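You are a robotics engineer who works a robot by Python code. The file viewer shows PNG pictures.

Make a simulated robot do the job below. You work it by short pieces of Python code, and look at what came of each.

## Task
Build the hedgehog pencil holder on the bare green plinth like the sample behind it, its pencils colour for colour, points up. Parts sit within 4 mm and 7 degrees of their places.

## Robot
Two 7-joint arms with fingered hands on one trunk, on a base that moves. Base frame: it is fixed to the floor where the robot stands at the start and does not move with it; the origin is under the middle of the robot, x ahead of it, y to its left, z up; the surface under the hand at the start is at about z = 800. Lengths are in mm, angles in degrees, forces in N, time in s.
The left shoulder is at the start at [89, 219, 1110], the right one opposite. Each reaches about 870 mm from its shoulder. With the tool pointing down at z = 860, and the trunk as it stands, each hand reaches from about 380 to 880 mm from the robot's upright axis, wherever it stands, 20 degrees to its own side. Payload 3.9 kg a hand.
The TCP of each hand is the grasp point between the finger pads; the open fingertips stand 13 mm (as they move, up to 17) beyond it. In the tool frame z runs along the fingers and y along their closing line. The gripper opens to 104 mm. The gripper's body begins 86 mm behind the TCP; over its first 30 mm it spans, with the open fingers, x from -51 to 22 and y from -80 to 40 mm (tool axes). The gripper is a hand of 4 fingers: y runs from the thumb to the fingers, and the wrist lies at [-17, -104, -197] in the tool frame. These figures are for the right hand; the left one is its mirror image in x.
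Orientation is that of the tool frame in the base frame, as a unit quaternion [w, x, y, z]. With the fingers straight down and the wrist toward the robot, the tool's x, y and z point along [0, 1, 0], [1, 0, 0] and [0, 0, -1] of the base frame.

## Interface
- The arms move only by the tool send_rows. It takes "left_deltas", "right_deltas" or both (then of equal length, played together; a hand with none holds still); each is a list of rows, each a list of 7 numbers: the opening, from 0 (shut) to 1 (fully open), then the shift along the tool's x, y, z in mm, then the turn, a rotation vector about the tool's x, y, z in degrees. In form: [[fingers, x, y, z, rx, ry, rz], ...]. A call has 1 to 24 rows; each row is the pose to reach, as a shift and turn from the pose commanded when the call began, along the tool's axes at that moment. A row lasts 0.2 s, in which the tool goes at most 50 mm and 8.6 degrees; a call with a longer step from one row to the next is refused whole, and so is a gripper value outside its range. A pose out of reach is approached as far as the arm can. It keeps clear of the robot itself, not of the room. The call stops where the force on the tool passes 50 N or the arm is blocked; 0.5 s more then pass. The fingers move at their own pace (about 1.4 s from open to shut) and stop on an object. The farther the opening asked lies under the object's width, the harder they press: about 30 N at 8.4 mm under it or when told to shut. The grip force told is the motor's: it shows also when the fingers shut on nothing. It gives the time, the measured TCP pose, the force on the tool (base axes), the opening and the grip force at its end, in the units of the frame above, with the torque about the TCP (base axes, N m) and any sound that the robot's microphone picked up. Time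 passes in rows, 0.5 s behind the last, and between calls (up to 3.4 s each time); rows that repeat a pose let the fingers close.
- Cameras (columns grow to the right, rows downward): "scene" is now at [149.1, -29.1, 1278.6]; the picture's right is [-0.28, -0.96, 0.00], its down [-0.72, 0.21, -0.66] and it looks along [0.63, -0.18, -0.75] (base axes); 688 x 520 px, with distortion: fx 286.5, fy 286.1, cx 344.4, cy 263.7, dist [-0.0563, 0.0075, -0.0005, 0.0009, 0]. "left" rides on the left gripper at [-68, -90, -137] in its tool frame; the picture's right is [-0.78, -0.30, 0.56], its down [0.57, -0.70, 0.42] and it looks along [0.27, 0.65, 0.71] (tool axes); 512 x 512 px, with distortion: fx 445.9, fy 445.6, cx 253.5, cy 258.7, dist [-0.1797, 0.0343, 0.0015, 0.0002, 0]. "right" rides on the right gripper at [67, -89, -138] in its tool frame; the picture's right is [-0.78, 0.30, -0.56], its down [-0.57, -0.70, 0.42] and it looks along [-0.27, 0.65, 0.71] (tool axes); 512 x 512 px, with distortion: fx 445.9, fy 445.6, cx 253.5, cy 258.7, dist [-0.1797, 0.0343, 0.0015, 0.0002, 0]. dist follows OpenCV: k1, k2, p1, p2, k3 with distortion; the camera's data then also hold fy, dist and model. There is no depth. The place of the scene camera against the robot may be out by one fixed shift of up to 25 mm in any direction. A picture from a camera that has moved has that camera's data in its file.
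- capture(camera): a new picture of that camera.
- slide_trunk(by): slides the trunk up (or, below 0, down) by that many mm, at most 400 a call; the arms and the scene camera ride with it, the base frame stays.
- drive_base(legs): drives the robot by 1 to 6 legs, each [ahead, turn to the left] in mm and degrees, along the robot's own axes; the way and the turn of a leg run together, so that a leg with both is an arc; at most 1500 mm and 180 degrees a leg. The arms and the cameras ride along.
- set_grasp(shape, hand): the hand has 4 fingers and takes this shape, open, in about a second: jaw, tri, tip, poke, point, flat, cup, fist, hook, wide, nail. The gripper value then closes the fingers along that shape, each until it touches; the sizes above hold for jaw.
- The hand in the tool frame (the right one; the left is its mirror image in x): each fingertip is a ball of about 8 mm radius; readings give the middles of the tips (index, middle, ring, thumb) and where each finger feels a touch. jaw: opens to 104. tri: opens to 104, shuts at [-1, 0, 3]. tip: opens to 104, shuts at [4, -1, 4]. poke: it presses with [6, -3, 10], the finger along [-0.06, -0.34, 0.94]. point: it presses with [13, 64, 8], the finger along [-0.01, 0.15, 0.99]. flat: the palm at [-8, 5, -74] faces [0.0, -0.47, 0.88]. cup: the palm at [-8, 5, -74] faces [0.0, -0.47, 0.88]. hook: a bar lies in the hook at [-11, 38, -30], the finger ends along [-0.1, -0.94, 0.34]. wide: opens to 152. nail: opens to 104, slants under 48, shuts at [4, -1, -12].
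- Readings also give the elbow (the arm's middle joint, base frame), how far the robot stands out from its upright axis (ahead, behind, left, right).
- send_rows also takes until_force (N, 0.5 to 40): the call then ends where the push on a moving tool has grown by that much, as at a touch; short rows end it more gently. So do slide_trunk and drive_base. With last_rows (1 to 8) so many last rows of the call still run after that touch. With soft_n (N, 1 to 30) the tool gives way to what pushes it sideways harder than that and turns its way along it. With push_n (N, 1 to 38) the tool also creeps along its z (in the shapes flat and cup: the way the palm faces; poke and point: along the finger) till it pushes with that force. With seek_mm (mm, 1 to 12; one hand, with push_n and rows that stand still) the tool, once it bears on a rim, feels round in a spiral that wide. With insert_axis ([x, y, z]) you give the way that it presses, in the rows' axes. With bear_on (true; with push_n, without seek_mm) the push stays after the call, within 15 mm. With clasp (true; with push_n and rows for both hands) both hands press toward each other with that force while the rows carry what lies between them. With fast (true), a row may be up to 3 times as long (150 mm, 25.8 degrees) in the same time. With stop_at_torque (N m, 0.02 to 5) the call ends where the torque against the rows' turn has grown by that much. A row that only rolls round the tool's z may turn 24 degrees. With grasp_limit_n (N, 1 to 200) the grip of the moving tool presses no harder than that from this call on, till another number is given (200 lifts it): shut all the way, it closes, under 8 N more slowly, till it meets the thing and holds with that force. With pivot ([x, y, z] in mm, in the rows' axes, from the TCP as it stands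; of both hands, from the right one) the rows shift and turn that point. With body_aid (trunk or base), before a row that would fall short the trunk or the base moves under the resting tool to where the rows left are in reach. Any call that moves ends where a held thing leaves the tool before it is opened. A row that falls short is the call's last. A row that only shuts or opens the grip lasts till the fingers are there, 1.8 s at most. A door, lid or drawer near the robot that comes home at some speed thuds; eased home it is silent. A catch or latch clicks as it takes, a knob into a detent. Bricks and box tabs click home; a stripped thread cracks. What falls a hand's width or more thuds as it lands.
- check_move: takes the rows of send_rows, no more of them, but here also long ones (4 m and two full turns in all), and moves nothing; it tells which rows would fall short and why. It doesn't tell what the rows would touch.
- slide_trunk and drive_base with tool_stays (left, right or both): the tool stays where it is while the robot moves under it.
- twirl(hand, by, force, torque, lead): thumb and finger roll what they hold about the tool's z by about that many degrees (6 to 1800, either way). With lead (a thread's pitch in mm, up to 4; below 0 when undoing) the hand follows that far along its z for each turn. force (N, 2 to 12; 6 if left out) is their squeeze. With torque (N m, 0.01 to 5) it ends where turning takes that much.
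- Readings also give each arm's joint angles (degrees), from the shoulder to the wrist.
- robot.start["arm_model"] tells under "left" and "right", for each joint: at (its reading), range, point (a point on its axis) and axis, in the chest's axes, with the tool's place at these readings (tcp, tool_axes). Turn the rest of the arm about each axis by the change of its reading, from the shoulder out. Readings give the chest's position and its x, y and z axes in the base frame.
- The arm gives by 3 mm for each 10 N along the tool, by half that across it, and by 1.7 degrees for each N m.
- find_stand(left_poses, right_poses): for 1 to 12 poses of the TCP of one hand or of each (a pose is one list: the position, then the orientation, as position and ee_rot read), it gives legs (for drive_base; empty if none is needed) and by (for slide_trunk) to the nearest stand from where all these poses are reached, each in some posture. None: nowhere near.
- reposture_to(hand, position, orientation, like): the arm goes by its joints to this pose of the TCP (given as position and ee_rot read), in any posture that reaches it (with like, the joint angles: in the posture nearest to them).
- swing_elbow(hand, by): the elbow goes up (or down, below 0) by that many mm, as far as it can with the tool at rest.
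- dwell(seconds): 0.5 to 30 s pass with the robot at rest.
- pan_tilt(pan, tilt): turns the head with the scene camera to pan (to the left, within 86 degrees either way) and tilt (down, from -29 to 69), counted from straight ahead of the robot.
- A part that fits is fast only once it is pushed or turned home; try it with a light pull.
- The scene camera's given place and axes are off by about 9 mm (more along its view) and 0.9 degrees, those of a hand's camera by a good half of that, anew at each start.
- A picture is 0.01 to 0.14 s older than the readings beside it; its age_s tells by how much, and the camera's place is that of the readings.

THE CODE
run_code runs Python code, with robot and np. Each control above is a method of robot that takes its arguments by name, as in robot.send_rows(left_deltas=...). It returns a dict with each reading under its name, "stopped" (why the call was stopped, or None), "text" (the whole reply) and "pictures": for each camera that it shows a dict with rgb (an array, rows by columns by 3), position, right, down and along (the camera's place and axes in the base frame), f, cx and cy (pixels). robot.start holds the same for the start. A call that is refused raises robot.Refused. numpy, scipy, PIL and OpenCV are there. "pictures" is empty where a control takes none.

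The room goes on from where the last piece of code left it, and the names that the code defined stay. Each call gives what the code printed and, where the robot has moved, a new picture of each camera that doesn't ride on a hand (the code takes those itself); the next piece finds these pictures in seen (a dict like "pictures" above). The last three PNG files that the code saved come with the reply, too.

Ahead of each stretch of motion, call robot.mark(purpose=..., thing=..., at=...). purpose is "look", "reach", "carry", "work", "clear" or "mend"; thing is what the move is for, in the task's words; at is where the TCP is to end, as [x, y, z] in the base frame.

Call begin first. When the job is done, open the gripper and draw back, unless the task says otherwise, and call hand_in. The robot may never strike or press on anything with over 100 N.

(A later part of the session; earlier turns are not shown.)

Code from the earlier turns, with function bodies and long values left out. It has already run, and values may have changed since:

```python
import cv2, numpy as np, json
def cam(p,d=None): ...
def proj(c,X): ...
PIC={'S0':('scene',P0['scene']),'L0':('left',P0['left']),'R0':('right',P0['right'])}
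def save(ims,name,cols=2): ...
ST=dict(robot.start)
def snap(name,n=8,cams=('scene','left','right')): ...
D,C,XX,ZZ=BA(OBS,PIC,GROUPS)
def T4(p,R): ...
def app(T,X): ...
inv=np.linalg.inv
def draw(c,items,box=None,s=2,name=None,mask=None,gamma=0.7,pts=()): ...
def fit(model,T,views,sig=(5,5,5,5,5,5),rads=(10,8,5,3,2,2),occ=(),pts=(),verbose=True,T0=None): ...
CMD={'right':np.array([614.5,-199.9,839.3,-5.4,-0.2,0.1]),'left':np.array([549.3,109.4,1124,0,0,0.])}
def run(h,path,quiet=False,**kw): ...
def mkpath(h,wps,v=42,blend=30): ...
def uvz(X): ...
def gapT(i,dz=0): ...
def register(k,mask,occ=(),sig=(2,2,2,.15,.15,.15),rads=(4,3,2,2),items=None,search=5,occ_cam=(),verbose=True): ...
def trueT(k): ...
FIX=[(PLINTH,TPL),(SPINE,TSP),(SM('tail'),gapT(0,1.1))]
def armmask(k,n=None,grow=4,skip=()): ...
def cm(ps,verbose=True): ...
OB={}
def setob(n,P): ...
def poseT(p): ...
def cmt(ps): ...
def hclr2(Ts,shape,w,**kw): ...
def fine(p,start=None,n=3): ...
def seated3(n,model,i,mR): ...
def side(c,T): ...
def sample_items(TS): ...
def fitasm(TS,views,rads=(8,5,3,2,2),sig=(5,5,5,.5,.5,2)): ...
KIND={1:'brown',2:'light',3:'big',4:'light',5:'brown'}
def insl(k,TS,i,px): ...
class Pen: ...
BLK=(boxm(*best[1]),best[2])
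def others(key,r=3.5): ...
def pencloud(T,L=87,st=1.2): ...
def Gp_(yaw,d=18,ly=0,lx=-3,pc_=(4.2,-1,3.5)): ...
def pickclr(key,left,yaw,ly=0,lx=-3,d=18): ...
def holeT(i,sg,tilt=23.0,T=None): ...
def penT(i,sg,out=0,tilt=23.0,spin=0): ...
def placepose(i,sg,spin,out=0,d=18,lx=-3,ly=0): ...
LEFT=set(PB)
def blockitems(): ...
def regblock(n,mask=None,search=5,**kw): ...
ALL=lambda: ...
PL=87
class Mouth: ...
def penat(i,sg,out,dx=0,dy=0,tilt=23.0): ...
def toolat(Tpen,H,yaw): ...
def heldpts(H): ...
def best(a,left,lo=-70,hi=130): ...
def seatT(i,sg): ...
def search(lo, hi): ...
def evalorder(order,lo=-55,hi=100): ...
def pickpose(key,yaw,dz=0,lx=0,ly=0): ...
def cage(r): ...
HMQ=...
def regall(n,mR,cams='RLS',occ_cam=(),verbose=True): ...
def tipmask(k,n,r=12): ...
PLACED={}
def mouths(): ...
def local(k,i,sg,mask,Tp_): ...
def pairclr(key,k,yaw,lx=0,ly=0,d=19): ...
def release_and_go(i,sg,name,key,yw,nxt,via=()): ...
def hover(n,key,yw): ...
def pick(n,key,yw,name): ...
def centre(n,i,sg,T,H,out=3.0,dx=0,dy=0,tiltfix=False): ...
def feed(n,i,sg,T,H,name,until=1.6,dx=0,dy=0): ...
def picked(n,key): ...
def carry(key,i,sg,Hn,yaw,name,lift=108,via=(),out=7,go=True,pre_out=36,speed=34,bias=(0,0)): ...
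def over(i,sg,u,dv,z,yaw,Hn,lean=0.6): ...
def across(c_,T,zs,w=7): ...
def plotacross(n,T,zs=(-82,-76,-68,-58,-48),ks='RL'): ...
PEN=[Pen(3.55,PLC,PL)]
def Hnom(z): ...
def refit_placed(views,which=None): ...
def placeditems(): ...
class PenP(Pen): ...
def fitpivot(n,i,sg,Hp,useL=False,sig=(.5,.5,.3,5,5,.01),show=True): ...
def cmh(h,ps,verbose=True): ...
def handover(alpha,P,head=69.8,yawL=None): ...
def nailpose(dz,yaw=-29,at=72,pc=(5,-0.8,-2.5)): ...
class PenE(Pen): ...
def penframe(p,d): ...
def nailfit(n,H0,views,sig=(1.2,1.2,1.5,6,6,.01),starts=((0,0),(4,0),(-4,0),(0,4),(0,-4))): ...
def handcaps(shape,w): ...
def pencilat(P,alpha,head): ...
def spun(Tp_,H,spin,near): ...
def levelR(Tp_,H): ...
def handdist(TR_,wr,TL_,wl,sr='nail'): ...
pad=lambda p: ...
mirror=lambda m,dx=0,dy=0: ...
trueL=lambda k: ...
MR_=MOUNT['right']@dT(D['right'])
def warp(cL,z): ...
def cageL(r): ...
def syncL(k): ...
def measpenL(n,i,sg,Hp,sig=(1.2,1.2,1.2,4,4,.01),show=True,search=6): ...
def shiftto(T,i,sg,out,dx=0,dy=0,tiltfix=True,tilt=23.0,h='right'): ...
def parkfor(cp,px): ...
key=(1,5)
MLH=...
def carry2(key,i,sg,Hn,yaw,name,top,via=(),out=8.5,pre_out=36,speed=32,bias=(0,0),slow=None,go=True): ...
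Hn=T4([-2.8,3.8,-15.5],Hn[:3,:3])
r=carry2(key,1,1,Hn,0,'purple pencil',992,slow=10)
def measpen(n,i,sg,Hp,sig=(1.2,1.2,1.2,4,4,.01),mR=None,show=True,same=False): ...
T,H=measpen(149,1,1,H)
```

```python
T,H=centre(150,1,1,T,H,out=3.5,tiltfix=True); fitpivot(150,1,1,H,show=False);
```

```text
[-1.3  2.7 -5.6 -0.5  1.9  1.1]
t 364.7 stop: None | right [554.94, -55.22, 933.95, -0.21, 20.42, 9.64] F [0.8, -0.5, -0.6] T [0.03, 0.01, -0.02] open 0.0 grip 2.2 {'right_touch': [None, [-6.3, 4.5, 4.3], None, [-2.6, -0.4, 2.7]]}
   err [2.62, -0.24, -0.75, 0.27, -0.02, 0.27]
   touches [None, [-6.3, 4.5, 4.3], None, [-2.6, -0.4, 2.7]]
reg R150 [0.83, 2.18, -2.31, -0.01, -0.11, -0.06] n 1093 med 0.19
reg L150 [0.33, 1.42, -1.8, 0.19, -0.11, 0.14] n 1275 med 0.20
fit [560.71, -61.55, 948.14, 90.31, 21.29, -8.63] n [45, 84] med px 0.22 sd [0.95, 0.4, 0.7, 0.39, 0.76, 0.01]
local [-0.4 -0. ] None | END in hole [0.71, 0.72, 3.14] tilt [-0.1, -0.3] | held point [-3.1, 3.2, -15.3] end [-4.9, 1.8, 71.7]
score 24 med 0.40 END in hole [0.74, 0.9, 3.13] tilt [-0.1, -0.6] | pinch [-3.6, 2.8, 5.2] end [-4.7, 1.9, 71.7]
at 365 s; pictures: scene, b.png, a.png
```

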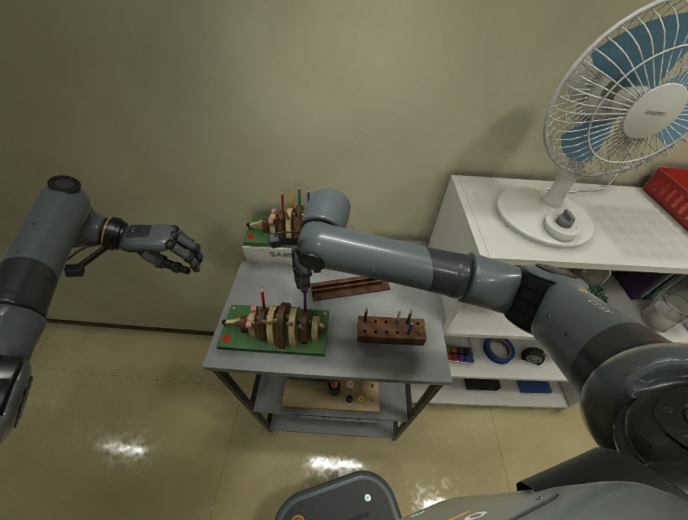

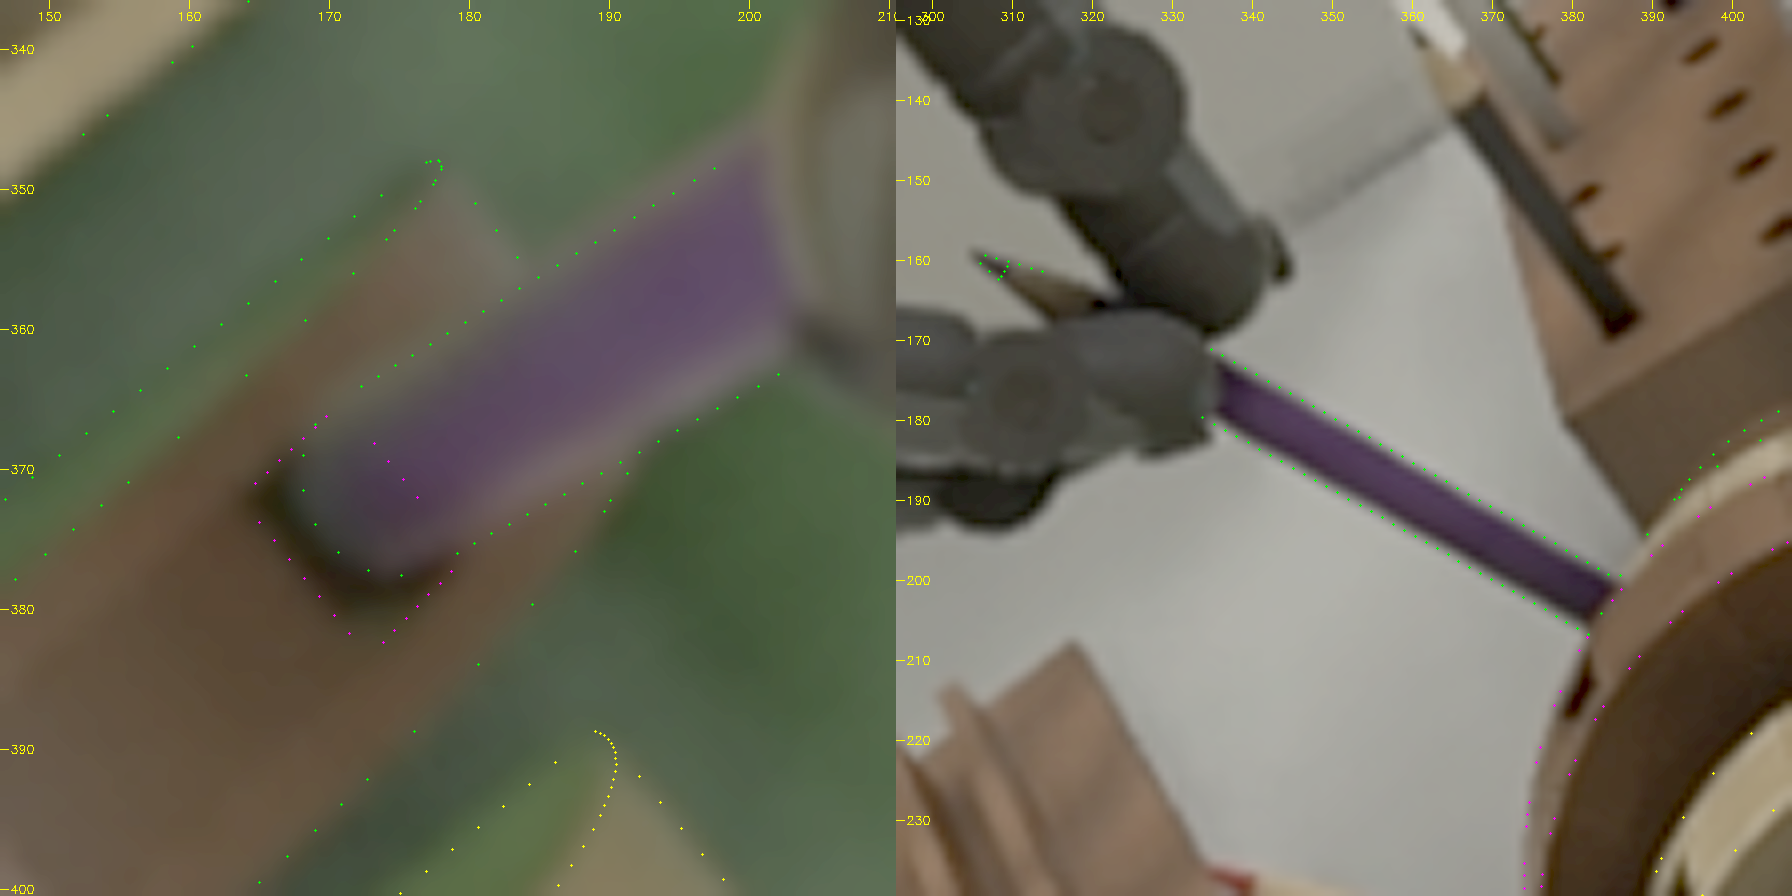

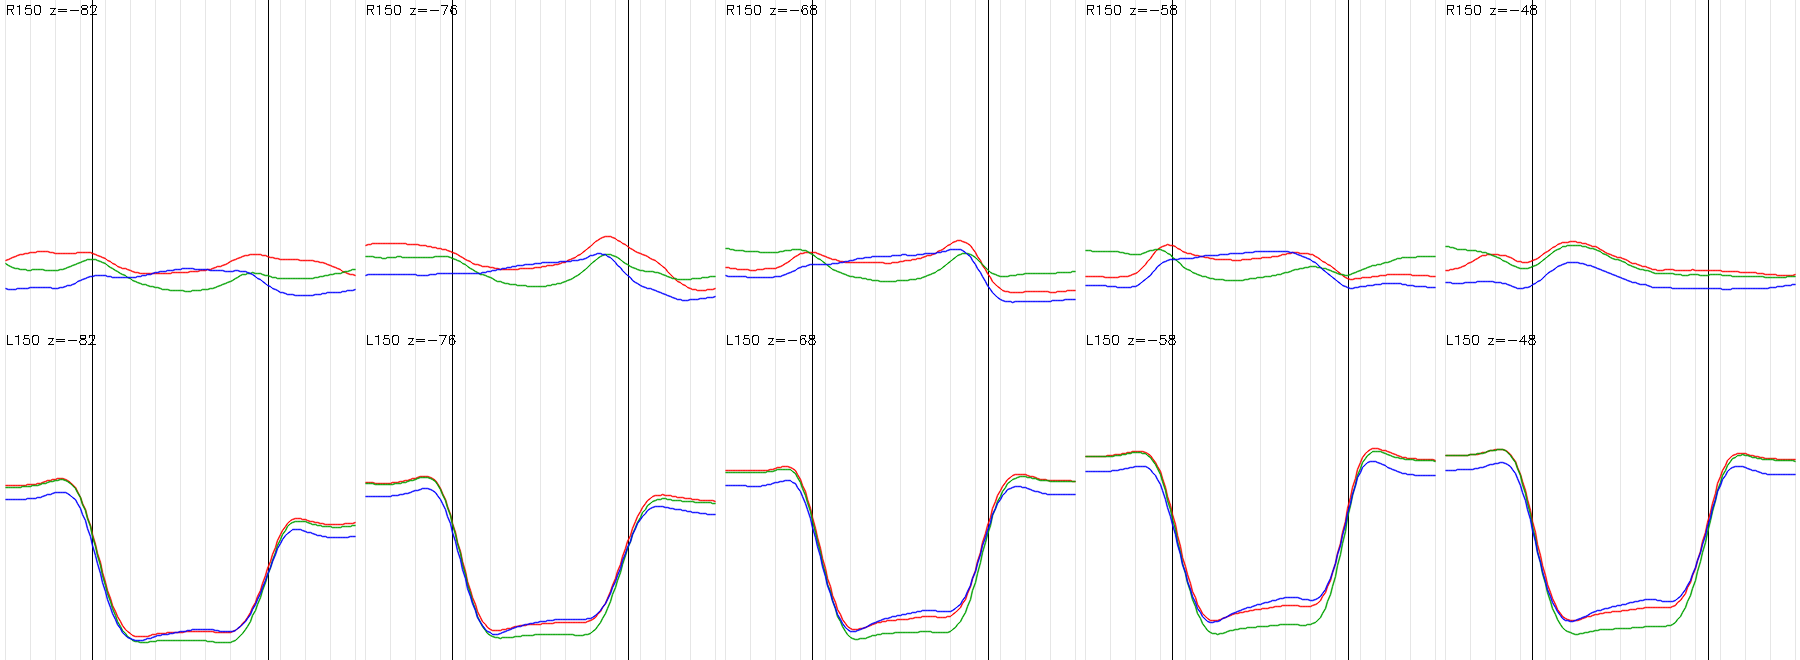

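```python
import inspect
T,H=feed(151,1,1,T,H,'purple pencil')
```

```text
{}
t 367.6 stop: None | right [543.3, -50.57, 906.66, -0.22, 20.5, 9.69] F [0.5, -0.1, 0.5] T [-0.03, 0.03, 0.02] open 0.0 grip 2.5 {'right_touch': [[1.6, 0.8, 3.3], [-6.3, 3.3, 3.6], None, [-1.5, -0.3, 3.6]]}
   err [2.29, 0.67, -1.44, 0.17, -0.13, 0.55]
   cage centre [-2.2  2.8] yo 4.0 dy 15.1 spread 18.9 [[1.6, 0.8, 3.3], [-6.3, 3.3, 3.6], None, [-1.5, -0.3, 3.6]]
axial force 0.7 floor at -24
reg R151 [1.8, 1.85, -2.94, 0.06, 0.08, -0.05] n 1179 med 0.24
reg L151 [0.28, 1.37, -1.81, 0.19, -0.1, 0.13] n 1276 med 0.19
fit [550.25, -57.83, 921.92, 90.31, 21.69, -8.53] n [7, 45] med px 0.21 sd [0.56, 0.4, 0.69, 0.59, 0.72, 0.01]
local [-0.3 -0.1] None | END in hole [0.21, 0.29, -25.33] tilt [0.2, -0.1] | held point [-3.1, 3.3, -15.3] end [-4.9, 1.3, 71.7]
at 368 s; pictures: scene, a.png
```

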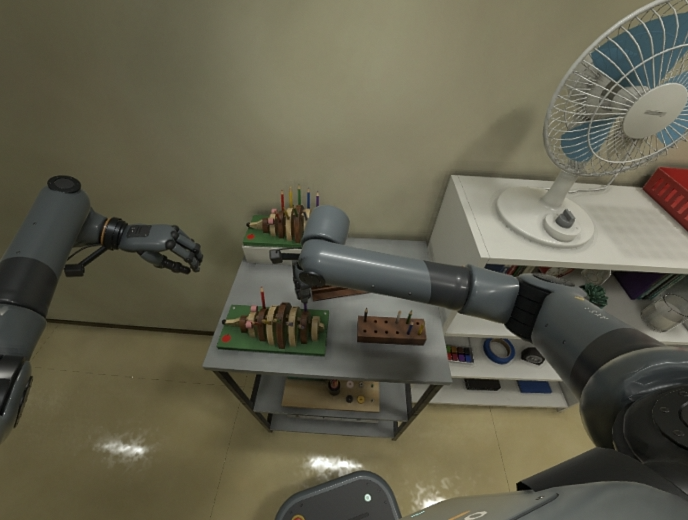

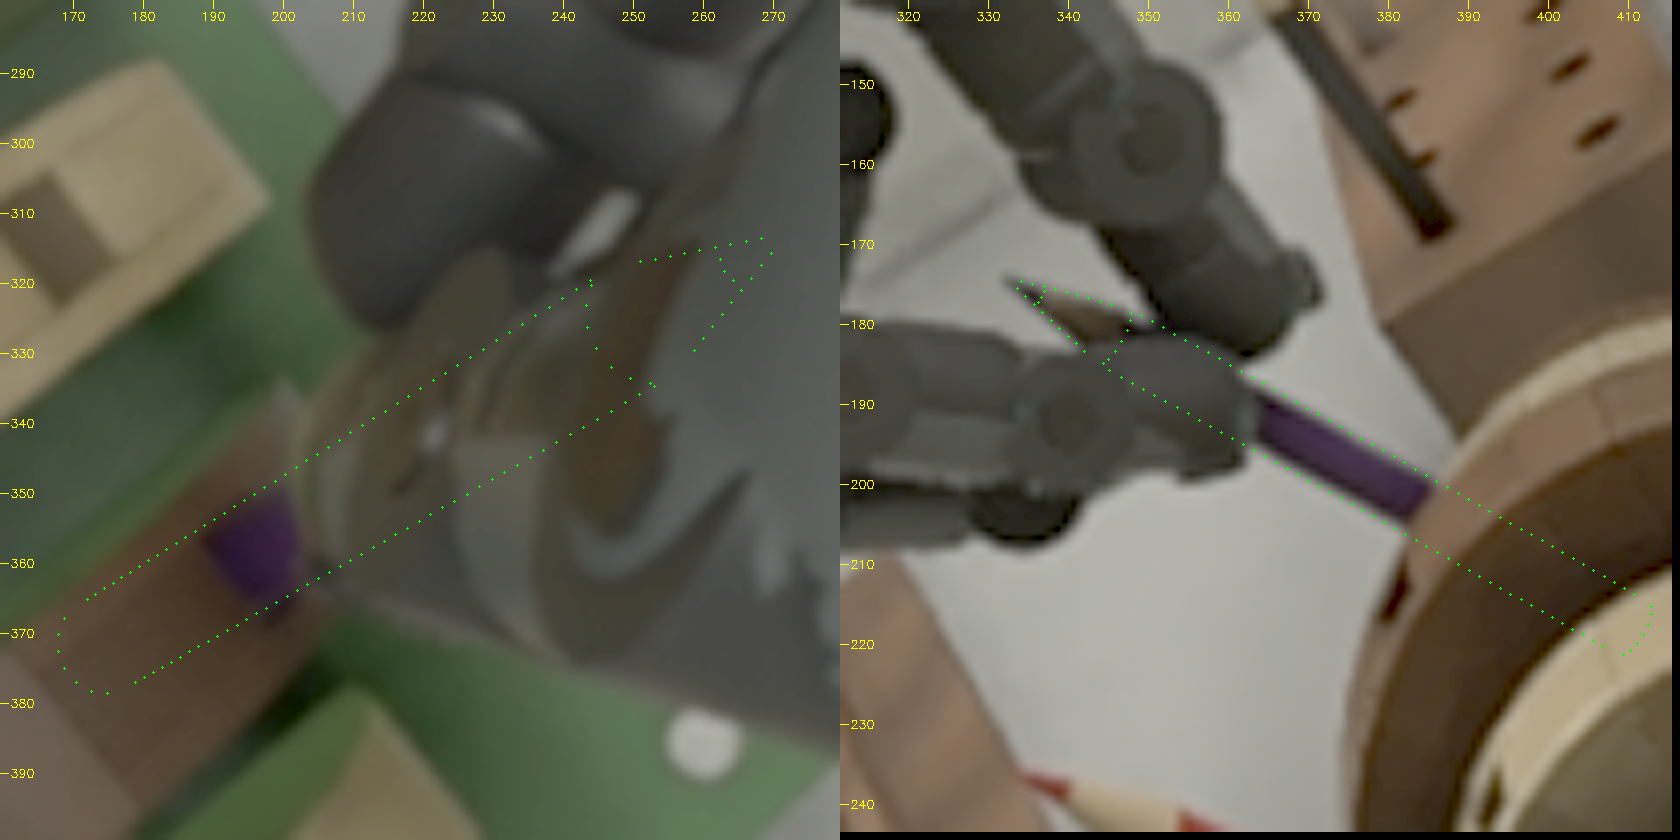

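```python
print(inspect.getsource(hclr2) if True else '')
PLACED[(1,1)]=seatT(1,1); setob('n1+1',pencloud(seatT(1,1),60))
print(OB.keys(), LEFT)
Hn0=Hnom(-15.3)
for i in (4,3,2):
    for y in (-40,-30,-23,-18,-12,-6,0,6,12):
        zs=(-26,-15,0,8)
        print(i,y,hclr2([poseT(toolat(penat(i,1,z),Hn0,y)) for z in zs],'tri',0,lim=14), toolat(penat(i,1,-26),Hn0,y).round(1))
    setob('n%d+1'%i,pencloud(seatT(i,1),60))
for i in (4,3,2): OB.pop('n%d+1'%i)
```

```text
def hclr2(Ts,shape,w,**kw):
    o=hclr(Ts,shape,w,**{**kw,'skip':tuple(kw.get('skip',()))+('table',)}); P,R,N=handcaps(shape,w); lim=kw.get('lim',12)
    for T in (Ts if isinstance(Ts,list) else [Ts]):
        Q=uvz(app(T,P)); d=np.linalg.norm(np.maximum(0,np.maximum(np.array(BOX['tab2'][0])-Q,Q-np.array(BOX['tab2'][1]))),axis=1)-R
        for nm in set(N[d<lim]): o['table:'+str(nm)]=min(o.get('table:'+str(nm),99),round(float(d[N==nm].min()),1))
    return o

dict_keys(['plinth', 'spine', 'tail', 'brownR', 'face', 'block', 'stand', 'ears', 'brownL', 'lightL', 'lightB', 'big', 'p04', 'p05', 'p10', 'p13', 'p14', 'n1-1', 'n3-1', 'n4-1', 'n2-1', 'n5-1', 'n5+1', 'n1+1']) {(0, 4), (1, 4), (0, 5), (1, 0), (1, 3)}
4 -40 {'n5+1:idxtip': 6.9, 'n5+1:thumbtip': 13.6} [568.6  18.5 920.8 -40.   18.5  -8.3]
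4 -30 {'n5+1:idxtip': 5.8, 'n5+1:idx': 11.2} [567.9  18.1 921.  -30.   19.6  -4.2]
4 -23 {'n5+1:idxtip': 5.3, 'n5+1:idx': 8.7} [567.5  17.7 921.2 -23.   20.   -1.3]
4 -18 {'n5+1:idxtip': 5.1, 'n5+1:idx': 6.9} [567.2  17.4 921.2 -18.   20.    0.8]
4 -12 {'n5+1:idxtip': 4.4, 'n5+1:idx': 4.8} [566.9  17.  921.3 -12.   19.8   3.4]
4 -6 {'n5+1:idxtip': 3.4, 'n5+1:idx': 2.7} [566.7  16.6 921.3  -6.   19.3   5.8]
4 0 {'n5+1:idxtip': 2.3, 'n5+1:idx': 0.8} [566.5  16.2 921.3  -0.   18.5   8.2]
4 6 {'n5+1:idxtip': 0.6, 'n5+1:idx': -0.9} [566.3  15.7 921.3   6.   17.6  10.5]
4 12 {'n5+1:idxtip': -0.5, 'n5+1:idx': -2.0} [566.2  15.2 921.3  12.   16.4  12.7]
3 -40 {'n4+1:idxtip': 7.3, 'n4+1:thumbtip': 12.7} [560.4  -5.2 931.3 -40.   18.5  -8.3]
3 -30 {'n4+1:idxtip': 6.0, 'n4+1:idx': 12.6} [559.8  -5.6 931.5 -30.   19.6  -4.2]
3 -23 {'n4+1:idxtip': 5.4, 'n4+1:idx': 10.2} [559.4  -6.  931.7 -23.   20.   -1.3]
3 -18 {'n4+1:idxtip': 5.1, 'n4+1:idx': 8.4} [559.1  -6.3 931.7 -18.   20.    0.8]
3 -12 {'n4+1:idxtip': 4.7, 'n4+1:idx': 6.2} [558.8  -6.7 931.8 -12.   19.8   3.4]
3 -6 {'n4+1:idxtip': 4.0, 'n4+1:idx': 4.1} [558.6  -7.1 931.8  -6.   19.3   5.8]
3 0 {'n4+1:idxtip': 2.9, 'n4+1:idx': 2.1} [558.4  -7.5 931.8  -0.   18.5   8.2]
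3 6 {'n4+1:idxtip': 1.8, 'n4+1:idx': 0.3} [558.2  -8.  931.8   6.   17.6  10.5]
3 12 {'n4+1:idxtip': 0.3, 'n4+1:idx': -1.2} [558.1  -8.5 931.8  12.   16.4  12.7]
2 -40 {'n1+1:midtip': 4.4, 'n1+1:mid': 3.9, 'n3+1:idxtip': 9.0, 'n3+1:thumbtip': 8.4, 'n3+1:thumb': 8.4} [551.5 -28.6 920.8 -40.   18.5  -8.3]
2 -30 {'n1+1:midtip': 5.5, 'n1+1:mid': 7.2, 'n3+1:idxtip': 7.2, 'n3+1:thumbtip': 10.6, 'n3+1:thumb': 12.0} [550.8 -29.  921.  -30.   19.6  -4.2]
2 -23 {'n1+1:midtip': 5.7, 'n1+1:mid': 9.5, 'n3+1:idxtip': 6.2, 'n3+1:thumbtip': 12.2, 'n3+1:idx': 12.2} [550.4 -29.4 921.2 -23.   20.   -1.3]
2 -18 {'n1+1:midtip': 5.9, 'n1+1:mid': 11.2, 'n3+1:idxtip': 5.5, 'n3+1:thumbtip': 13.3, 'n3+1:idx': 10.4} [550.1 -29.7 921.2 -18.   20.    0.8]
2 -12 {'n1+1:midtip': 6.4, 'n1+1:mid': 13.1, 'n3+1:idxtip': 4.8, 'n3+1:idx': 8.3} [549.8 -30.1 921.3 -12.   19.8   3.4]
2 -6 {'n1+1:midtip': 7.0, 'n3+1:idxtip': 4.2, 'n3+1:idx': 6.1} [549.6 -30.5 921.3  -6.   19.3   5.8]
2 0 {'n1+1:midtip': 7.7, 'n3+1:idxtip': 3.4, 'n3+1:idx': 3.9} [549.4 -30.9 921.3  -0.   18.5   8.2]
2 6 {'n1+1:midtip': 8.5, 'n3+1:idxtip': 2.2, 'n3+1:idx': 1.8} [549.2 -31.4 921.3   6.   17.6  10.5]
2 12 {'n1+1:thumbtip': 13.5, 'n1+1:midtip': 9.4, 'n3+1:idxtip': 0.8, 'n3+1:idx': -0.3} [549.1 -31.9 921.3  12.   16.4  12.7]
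at 368 s; pictures: none, as the robot has not moved
```

```python
key=(0,5); yw=-40
r=release_and_go(1,1,'purple pencil',key,yw,'yellow pencil')
hover(152,key,yw)
```

```text
12 {'p05:idxtip': 12.0, 'p05:midtip': 11.3}
    every row is in reach
t 369.0 stop: None | right [543.22, -50.53, 906.54, -0.23, 20.53, 9.7] F [-0.6, -0.2, 0.5] T [0.01, -0.03, 0.01] open 8.6 grip 0.0 {'right_mean force': [0.16, -0.23, 0.13]}
[[7.6, 12.8, 3.2], [-11.2, 13.3, 4.4], [-30.0, -7.1, -53.5], [0.2, -14.4, 2.7]]
t 371.9 stop: None | right [409.44, -292.31, 906.62, -39.94, 0.52, 0.24] F [0.2, -0.5, -0.1] T [0.02, -0.03, 0.01] open 8.6 grip 0.1 {}
   err [0.37, 0.69, -3.29, 0.06, 0.52, 0.24]
[[7.6, 12.8, 3.2], [-11.2, 13.3, 4.4], [-30.0, -7.1, -53.5], [0.2, -14.4, 2.7]]
reg R152 [1.58, -1.46, -2.17, 0.03, 0.04, 0.01] n 521 med 0.28
[ 409.7 -292.3  909.8  -40.     0.5    0.2] [ 409.1 -293.   909.9  -40.     0.     0. ]
reg L152 [-0.41, 1.22, -1.49, 0.11, 0.02, 0.1] n 889 med 0.26
at 372 s; pictures: scene, a.png
```

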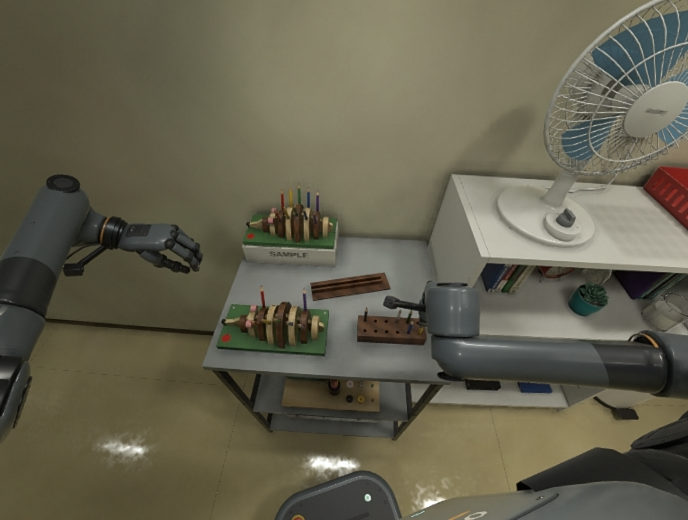

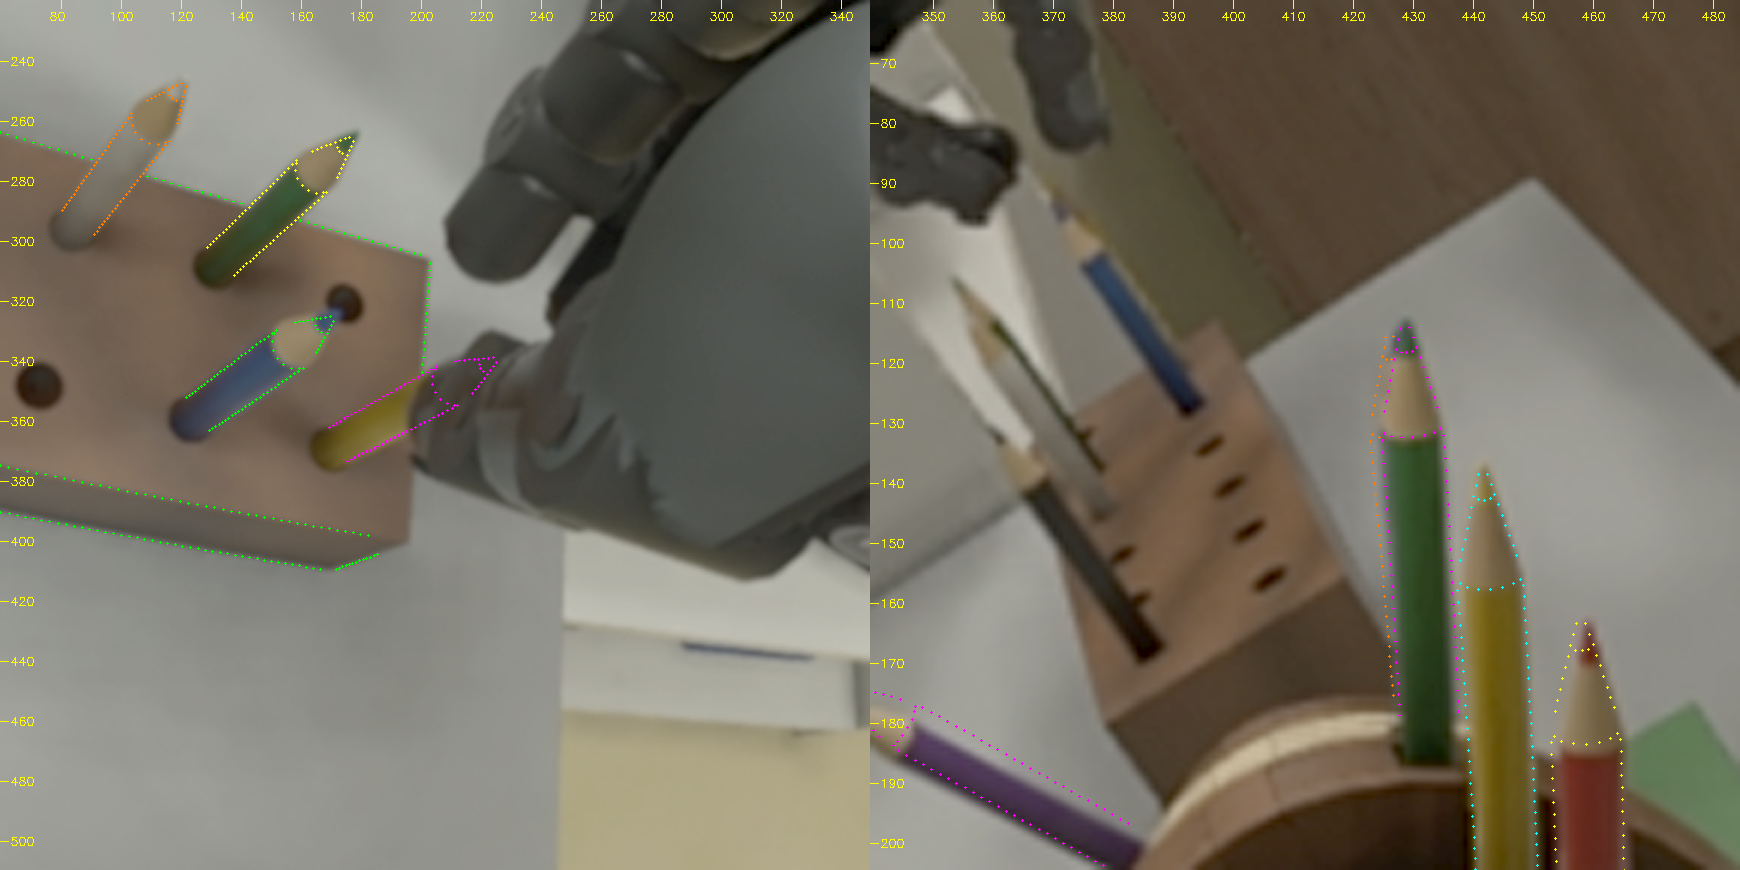

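```python
r=pick(152,key,yw,'yellow pencil')
Hn=picked(153,key)
```

```text
sync [0.66, 0.66, -0.14, 0.05, 0.47, 0.23]
4 {'p05:midtip': 3.3, 'p05:idxtip': 4.3, 'p05:thumbtip': 4.5}
t 373.7 stop: None | right [409.51, -293.87, 874.9, -39.96, -0.15, -0.04] F [0.1, -0.3, 0.1] T [0.01, 0.01, 0.06] open 8.6 grip 0.2 {}
   err [0.44, -0.87, -2.01, 0.04, -0.15, -0.04]
t 374.6 stop: None | right [409.54, -293.73, 875.07, -39.95, -0.15, -0.02] F [0.7, -0.1, 0.3] T [0.03, 0.02, -0.01] open 0.1 grip 1.9 {'right_mean force': [0.01, 0.2, 0.16], 'right_touch': [[2.0, 4.5, 4.0], [-4.2, 3.6, 4.2], None, [-0.8, -0.5, 2.7]]}
[[7.1, 8.6, 3.3], [-11.5, 5.9, 4.9], [-30.0, -7.1, -53.5], [-0.2, -7.7, 3.1]]
   cage centre [-0.9  2.9] yo 4.4 dy 14.9 spread 18.6 [[2.0, 4.5, 4.0], [-4.2, 3.6, 4.2], None, [-0.8, -0.5, 2.7]]
reg R153 [1.76, -1.11, -2.12, -0.0, 0.03, 0.02] n 447 med 0.31
pencil point in tool [ -1.4   1.5 -15.5]
at 375 s; pictures: scene, a.png
```

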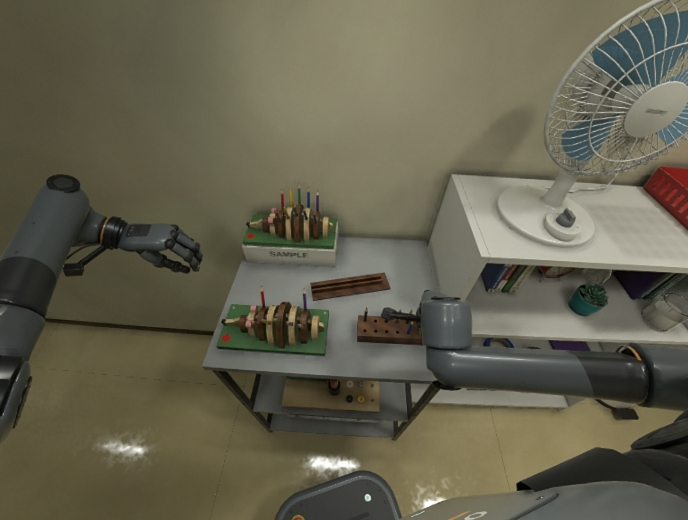

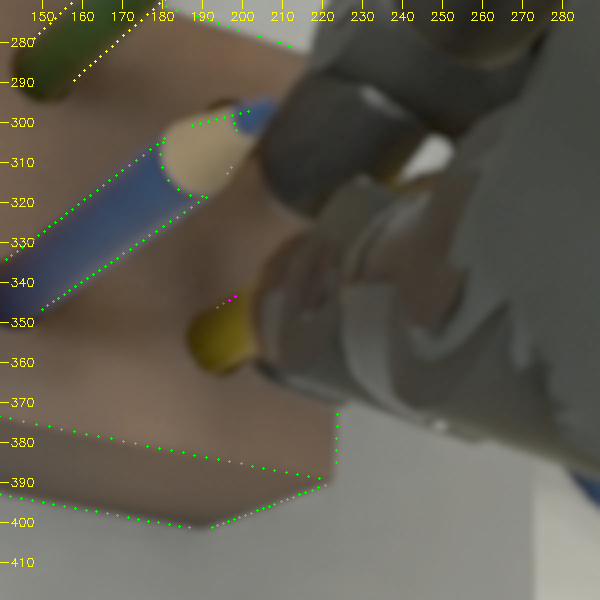

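```python
for i in (1,2,3,4,5): print(i,KIND[i],uvz(holeT(i,1)[:3,3]).round(1),uvz(seatT(i,1)[:3,3]).round(1),uvz(seatT(i,-1)[:3,3]).round(1))
yaw=-20
for top in (992,1000,1010):
  for via in ([],[over(1,1,0,-40,935,-28,Hn,0.3)],[over(1,1,5,-20,935,-26,Hn,0.4),over(3,1,12,0,925,-22,Hn,0.7)]):
    print(top,[np.round(v,0).tolist() for v in via]); carry2(key,4,1,Hn,yaw,'yellow pencil',top,via=via,bias=(-1.5,1.5),go=False)
print(toolat(penat(4,1,36),Hn,yaw).round(1))
```

```text
1 brown [ 23.3 -78.  865.4] [ 48.  -77.9 923.4] [-45.4 -78.3 923.4]
2 light [ 24.1 -53.  877.8] [ 47.6 -52.9 933.3] [-45.3 -53.3 933.3]
3 big [ 24.4 -27.9 888.3] [ 47.8 -27.8 943.3] [-45.6 -28.2 943.3]
4 light [ 23.9  -2.9 877.8] [ 47.4  -2.8 933.3] [-45.5  -3.2 933.3]
5 brown [ 22.9  22.2 865.4] [ 47.5  22.3 923.4] [-45.8  21.9 923.4]
992 []
19 {'n1+1:held': 8.5, 'lightL:held': 10.1}
992 [[498.0, -79.0, 1006.0, -28.0, 4.0, -1.0]]
20 {'lightL:held': 10.1}
992 [[512.0, -63.0, 1006.0, -26.0, 6.0, -1.0], [550.0, -3.0, 995.0, -22.0, 13.0, -1.0]]
20 {'lightL:held': 10.1}
1000 []
19 {'n1+1:held': 9.1, 'lightL:held': 10.1}
1000 [[498.0, -79.0, 1006.0, -28.0, 4.0, -1.0]]
20 {'lightL:held': 10.1}
1000 [[512.0, -63.0, 1006.0, -26.0, 6.0, -1.0], [550.0, -3.0, 995.0, -22.0, 13.0, -1.0]]
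20 {'lightL:held': 10.1}
1010 []
20 {'n1+1:held': 10.8, 'lightL:held': 10.1}
1010 [[498.0, -79.0, 1006.0, -28.0, 4.0, -1.0]]
20 {'lightL:held': 10.1}
1010 [[512.0, -63.0, 1006.0, -26.0, 6.0, -1.0], [550.0, -3.0, 995.0, -22.0, 13.0, -1.0]]
20 {'lightL:held': 10.1}
[590.    9.3 978.1 -20.   20.   -0. ]
at 375 s; pictures: none, as the robot has not moved
```

```python
via=[over(1,1,4,-10,928,-26,Hn,0.4)]
carry2(key,4,1,Hn,yaw,'yellow pencil',998,via=via,bias=(-1.8,2.0),go=False)
r=carry2(key,4,1,Hn,yaw,'yellow pencil',998,via=via,bias=(-1.8,2.0))
snap(154,cams=('right','left'))
T,H=measpen(154,4,1,Hn,sig=(1.2,1.2,1.5,6,6,.01),show=False); T,H=measpen(154,4,1,H)
```

```text
20 {'lightL:held': 10.1}
20 {'lightL:held': 10.1}
    every row is in reach
t 379.3 stop: None | right [579.95, 12.88, 949.21, -19.91, 19.94, -0.27] F [0.3, -0.3, -0.4] T [-0.01, 0.0, -0.01] open 0.1 grip 1.7 {'right_touch': [[2.0, 5.8, 4.0], [-6.0, 5.4, 2.7], None, [-1.6, 1.3, 3.0]]}
   err [0.9, -2.53, -4.24, 0.09, -0.06, -0.25]
   cage centre [-2.  5.] yo 2.6 dy 14.2 spread 19.5 [[2.0, 5.8, 4.0], [-6.0, 5.4, 2.7], None, [-1.6, 1.3, 3.0]]
reg R154 [1.81, 1.33, -2.57, 0.1, -0.17, -0.01] n 1268 med 0.25
reg L154 [0.22, 1.52, -1.77, 0.19, -0.09, 0.11] n 1271 med 0.20
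fit [588.87, 7.78, 964.9, 70.19, 22.78, 0.15] n [50, 81] med px 0.20 sd [0.84, 0.6, 0.54, 0.54, 0.67, 0.01]
local [ 0.1 -0.1] [-0.5  0.3] | END in hole [0.98, -0.41, 7.92] tilt [-0.2, 0.2] | held point [-0.9, 6.0, -16.0] end [-1.0, 1.7, 70.9]
reg R154 [1.81, 1.34, -2.57, 0.1, -0.17, -0.01] n 1269 med 0.25
reg L154 [0.21, 1.52, -1.77, 0.19, -0.08, 0.11] n 1268 med 0.19
fit [589.14, 7.94, 964.96, 70.25, 22.96, 0.29] n [49, 81] med px 0.20 sd [0.84, 0.6, 0.52, 0.53, 0.67, 0.01]
local [ 0.1 -0.1] [-0.5  0.3] | END in hole [0.87, -0.4, 8.05] tilt [-0.0, 0.3] | held point [-0.6, 6.2, -16.1] end [-0.9, 1.6, 70.8]
at 379 s; pictures: scene, b.png, a.png
```

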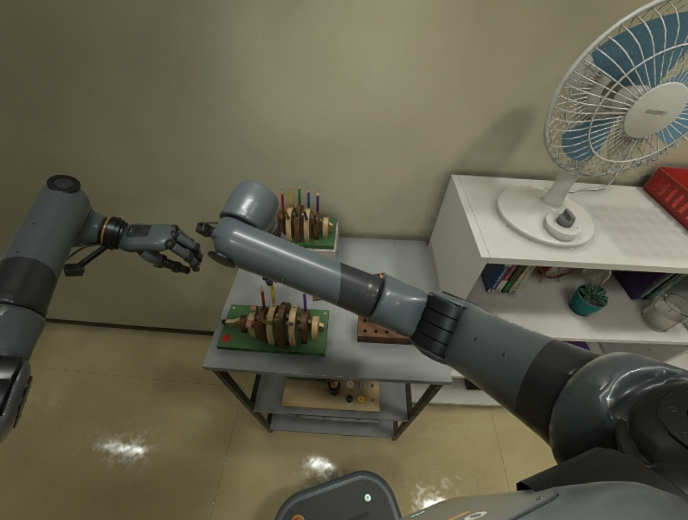

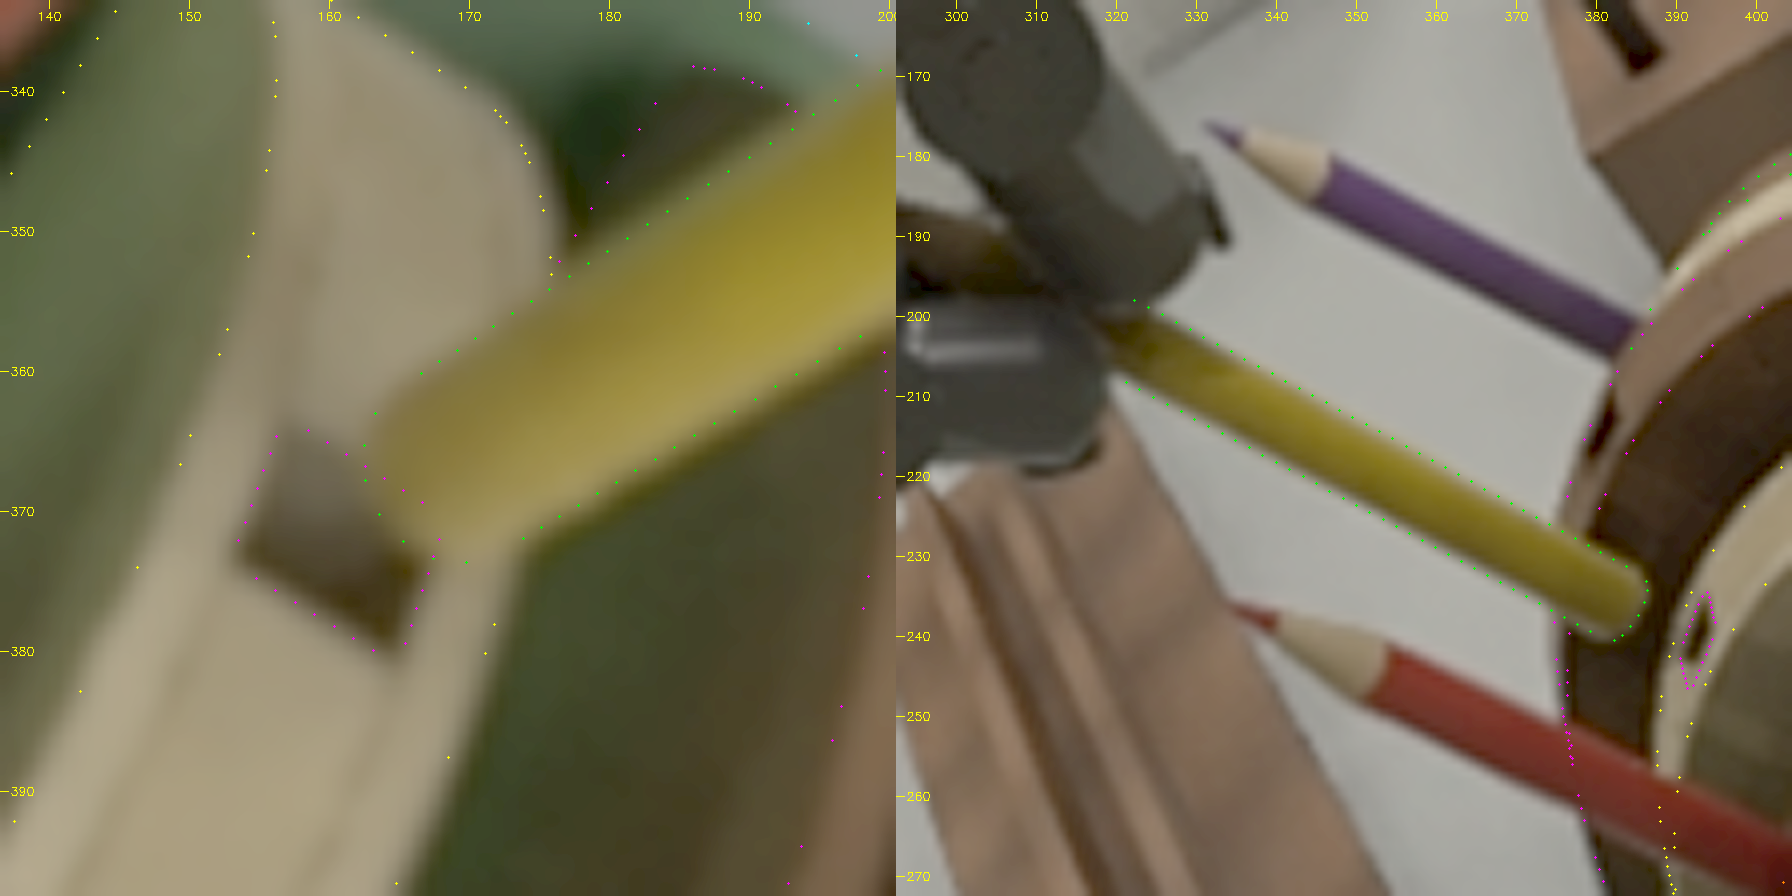

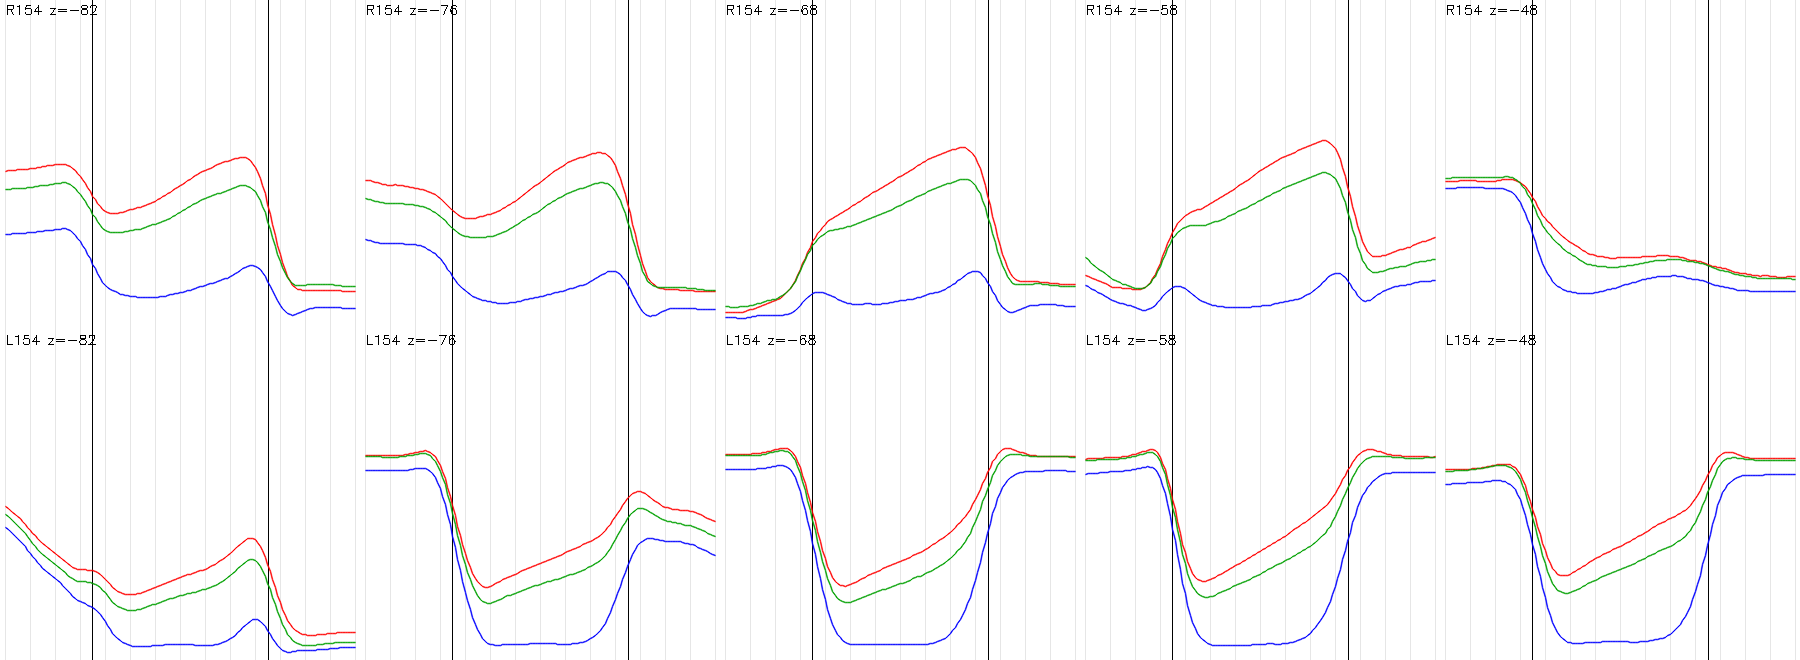

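```python
robot.mark(purpose='carry',thing='yellow pencil',at=shiftto(T,4,1,-26.7,0,0)[:3].tolist())
T,H=centre(155,4,1,T,H,out=3.2)
```

```text
[-2.4  1.3 -4.1  0.   0.   0. ]
t 380.1 stop: None | right [578.38, 14.74, 945.42, -20.0, 19.98, -0.21] F [0.2, 0.3, 0.7] T [0.0, 0.0, -0.02] open 0.1 grip 2.1 {'right_touch': [[1.6, 6.3, 3.4], [-4.8, 5.0, 2.7], None, [-0.5, 0.9, 3.2]]}
   err [1.73, -1.97, -3.9, -0.0, -0.03, -0.2]
   cage centre [-1.3  4.3] yo 3.3 dy 14.2 spread 19.5 [[1.6, 6.3, 3.4], [-4.8, 5.0, 2.7], None, [-0.5, 0.9, 3.2]]
reg R155 [2.0, 2.13, -2.96, 0.13, -0.17, -0.09] n 1265 med 0.24
reg L155 [0.19, 1.4, -1.75, 0.19, -0.08, 0.11] n 1260 med 0.19
fit [586.95, 9.66, 961.31, 70.34, 22.96, 0.48] n [51, 81] med px 0.25 sd [0.79, 0.6, 0.62, 0.54, 0.64, 0.01]
local [ 0.3 -0.1] [-0.4  0.3] | END in hole [-0.14, 0.15, 3.66] tilt [-0.0, 0.6] | held point [-0.3, 6.3, -15.9] end [-1.0, 1.8, 71.0]
at 380 s; pictures: scene, b.png, a.png
```

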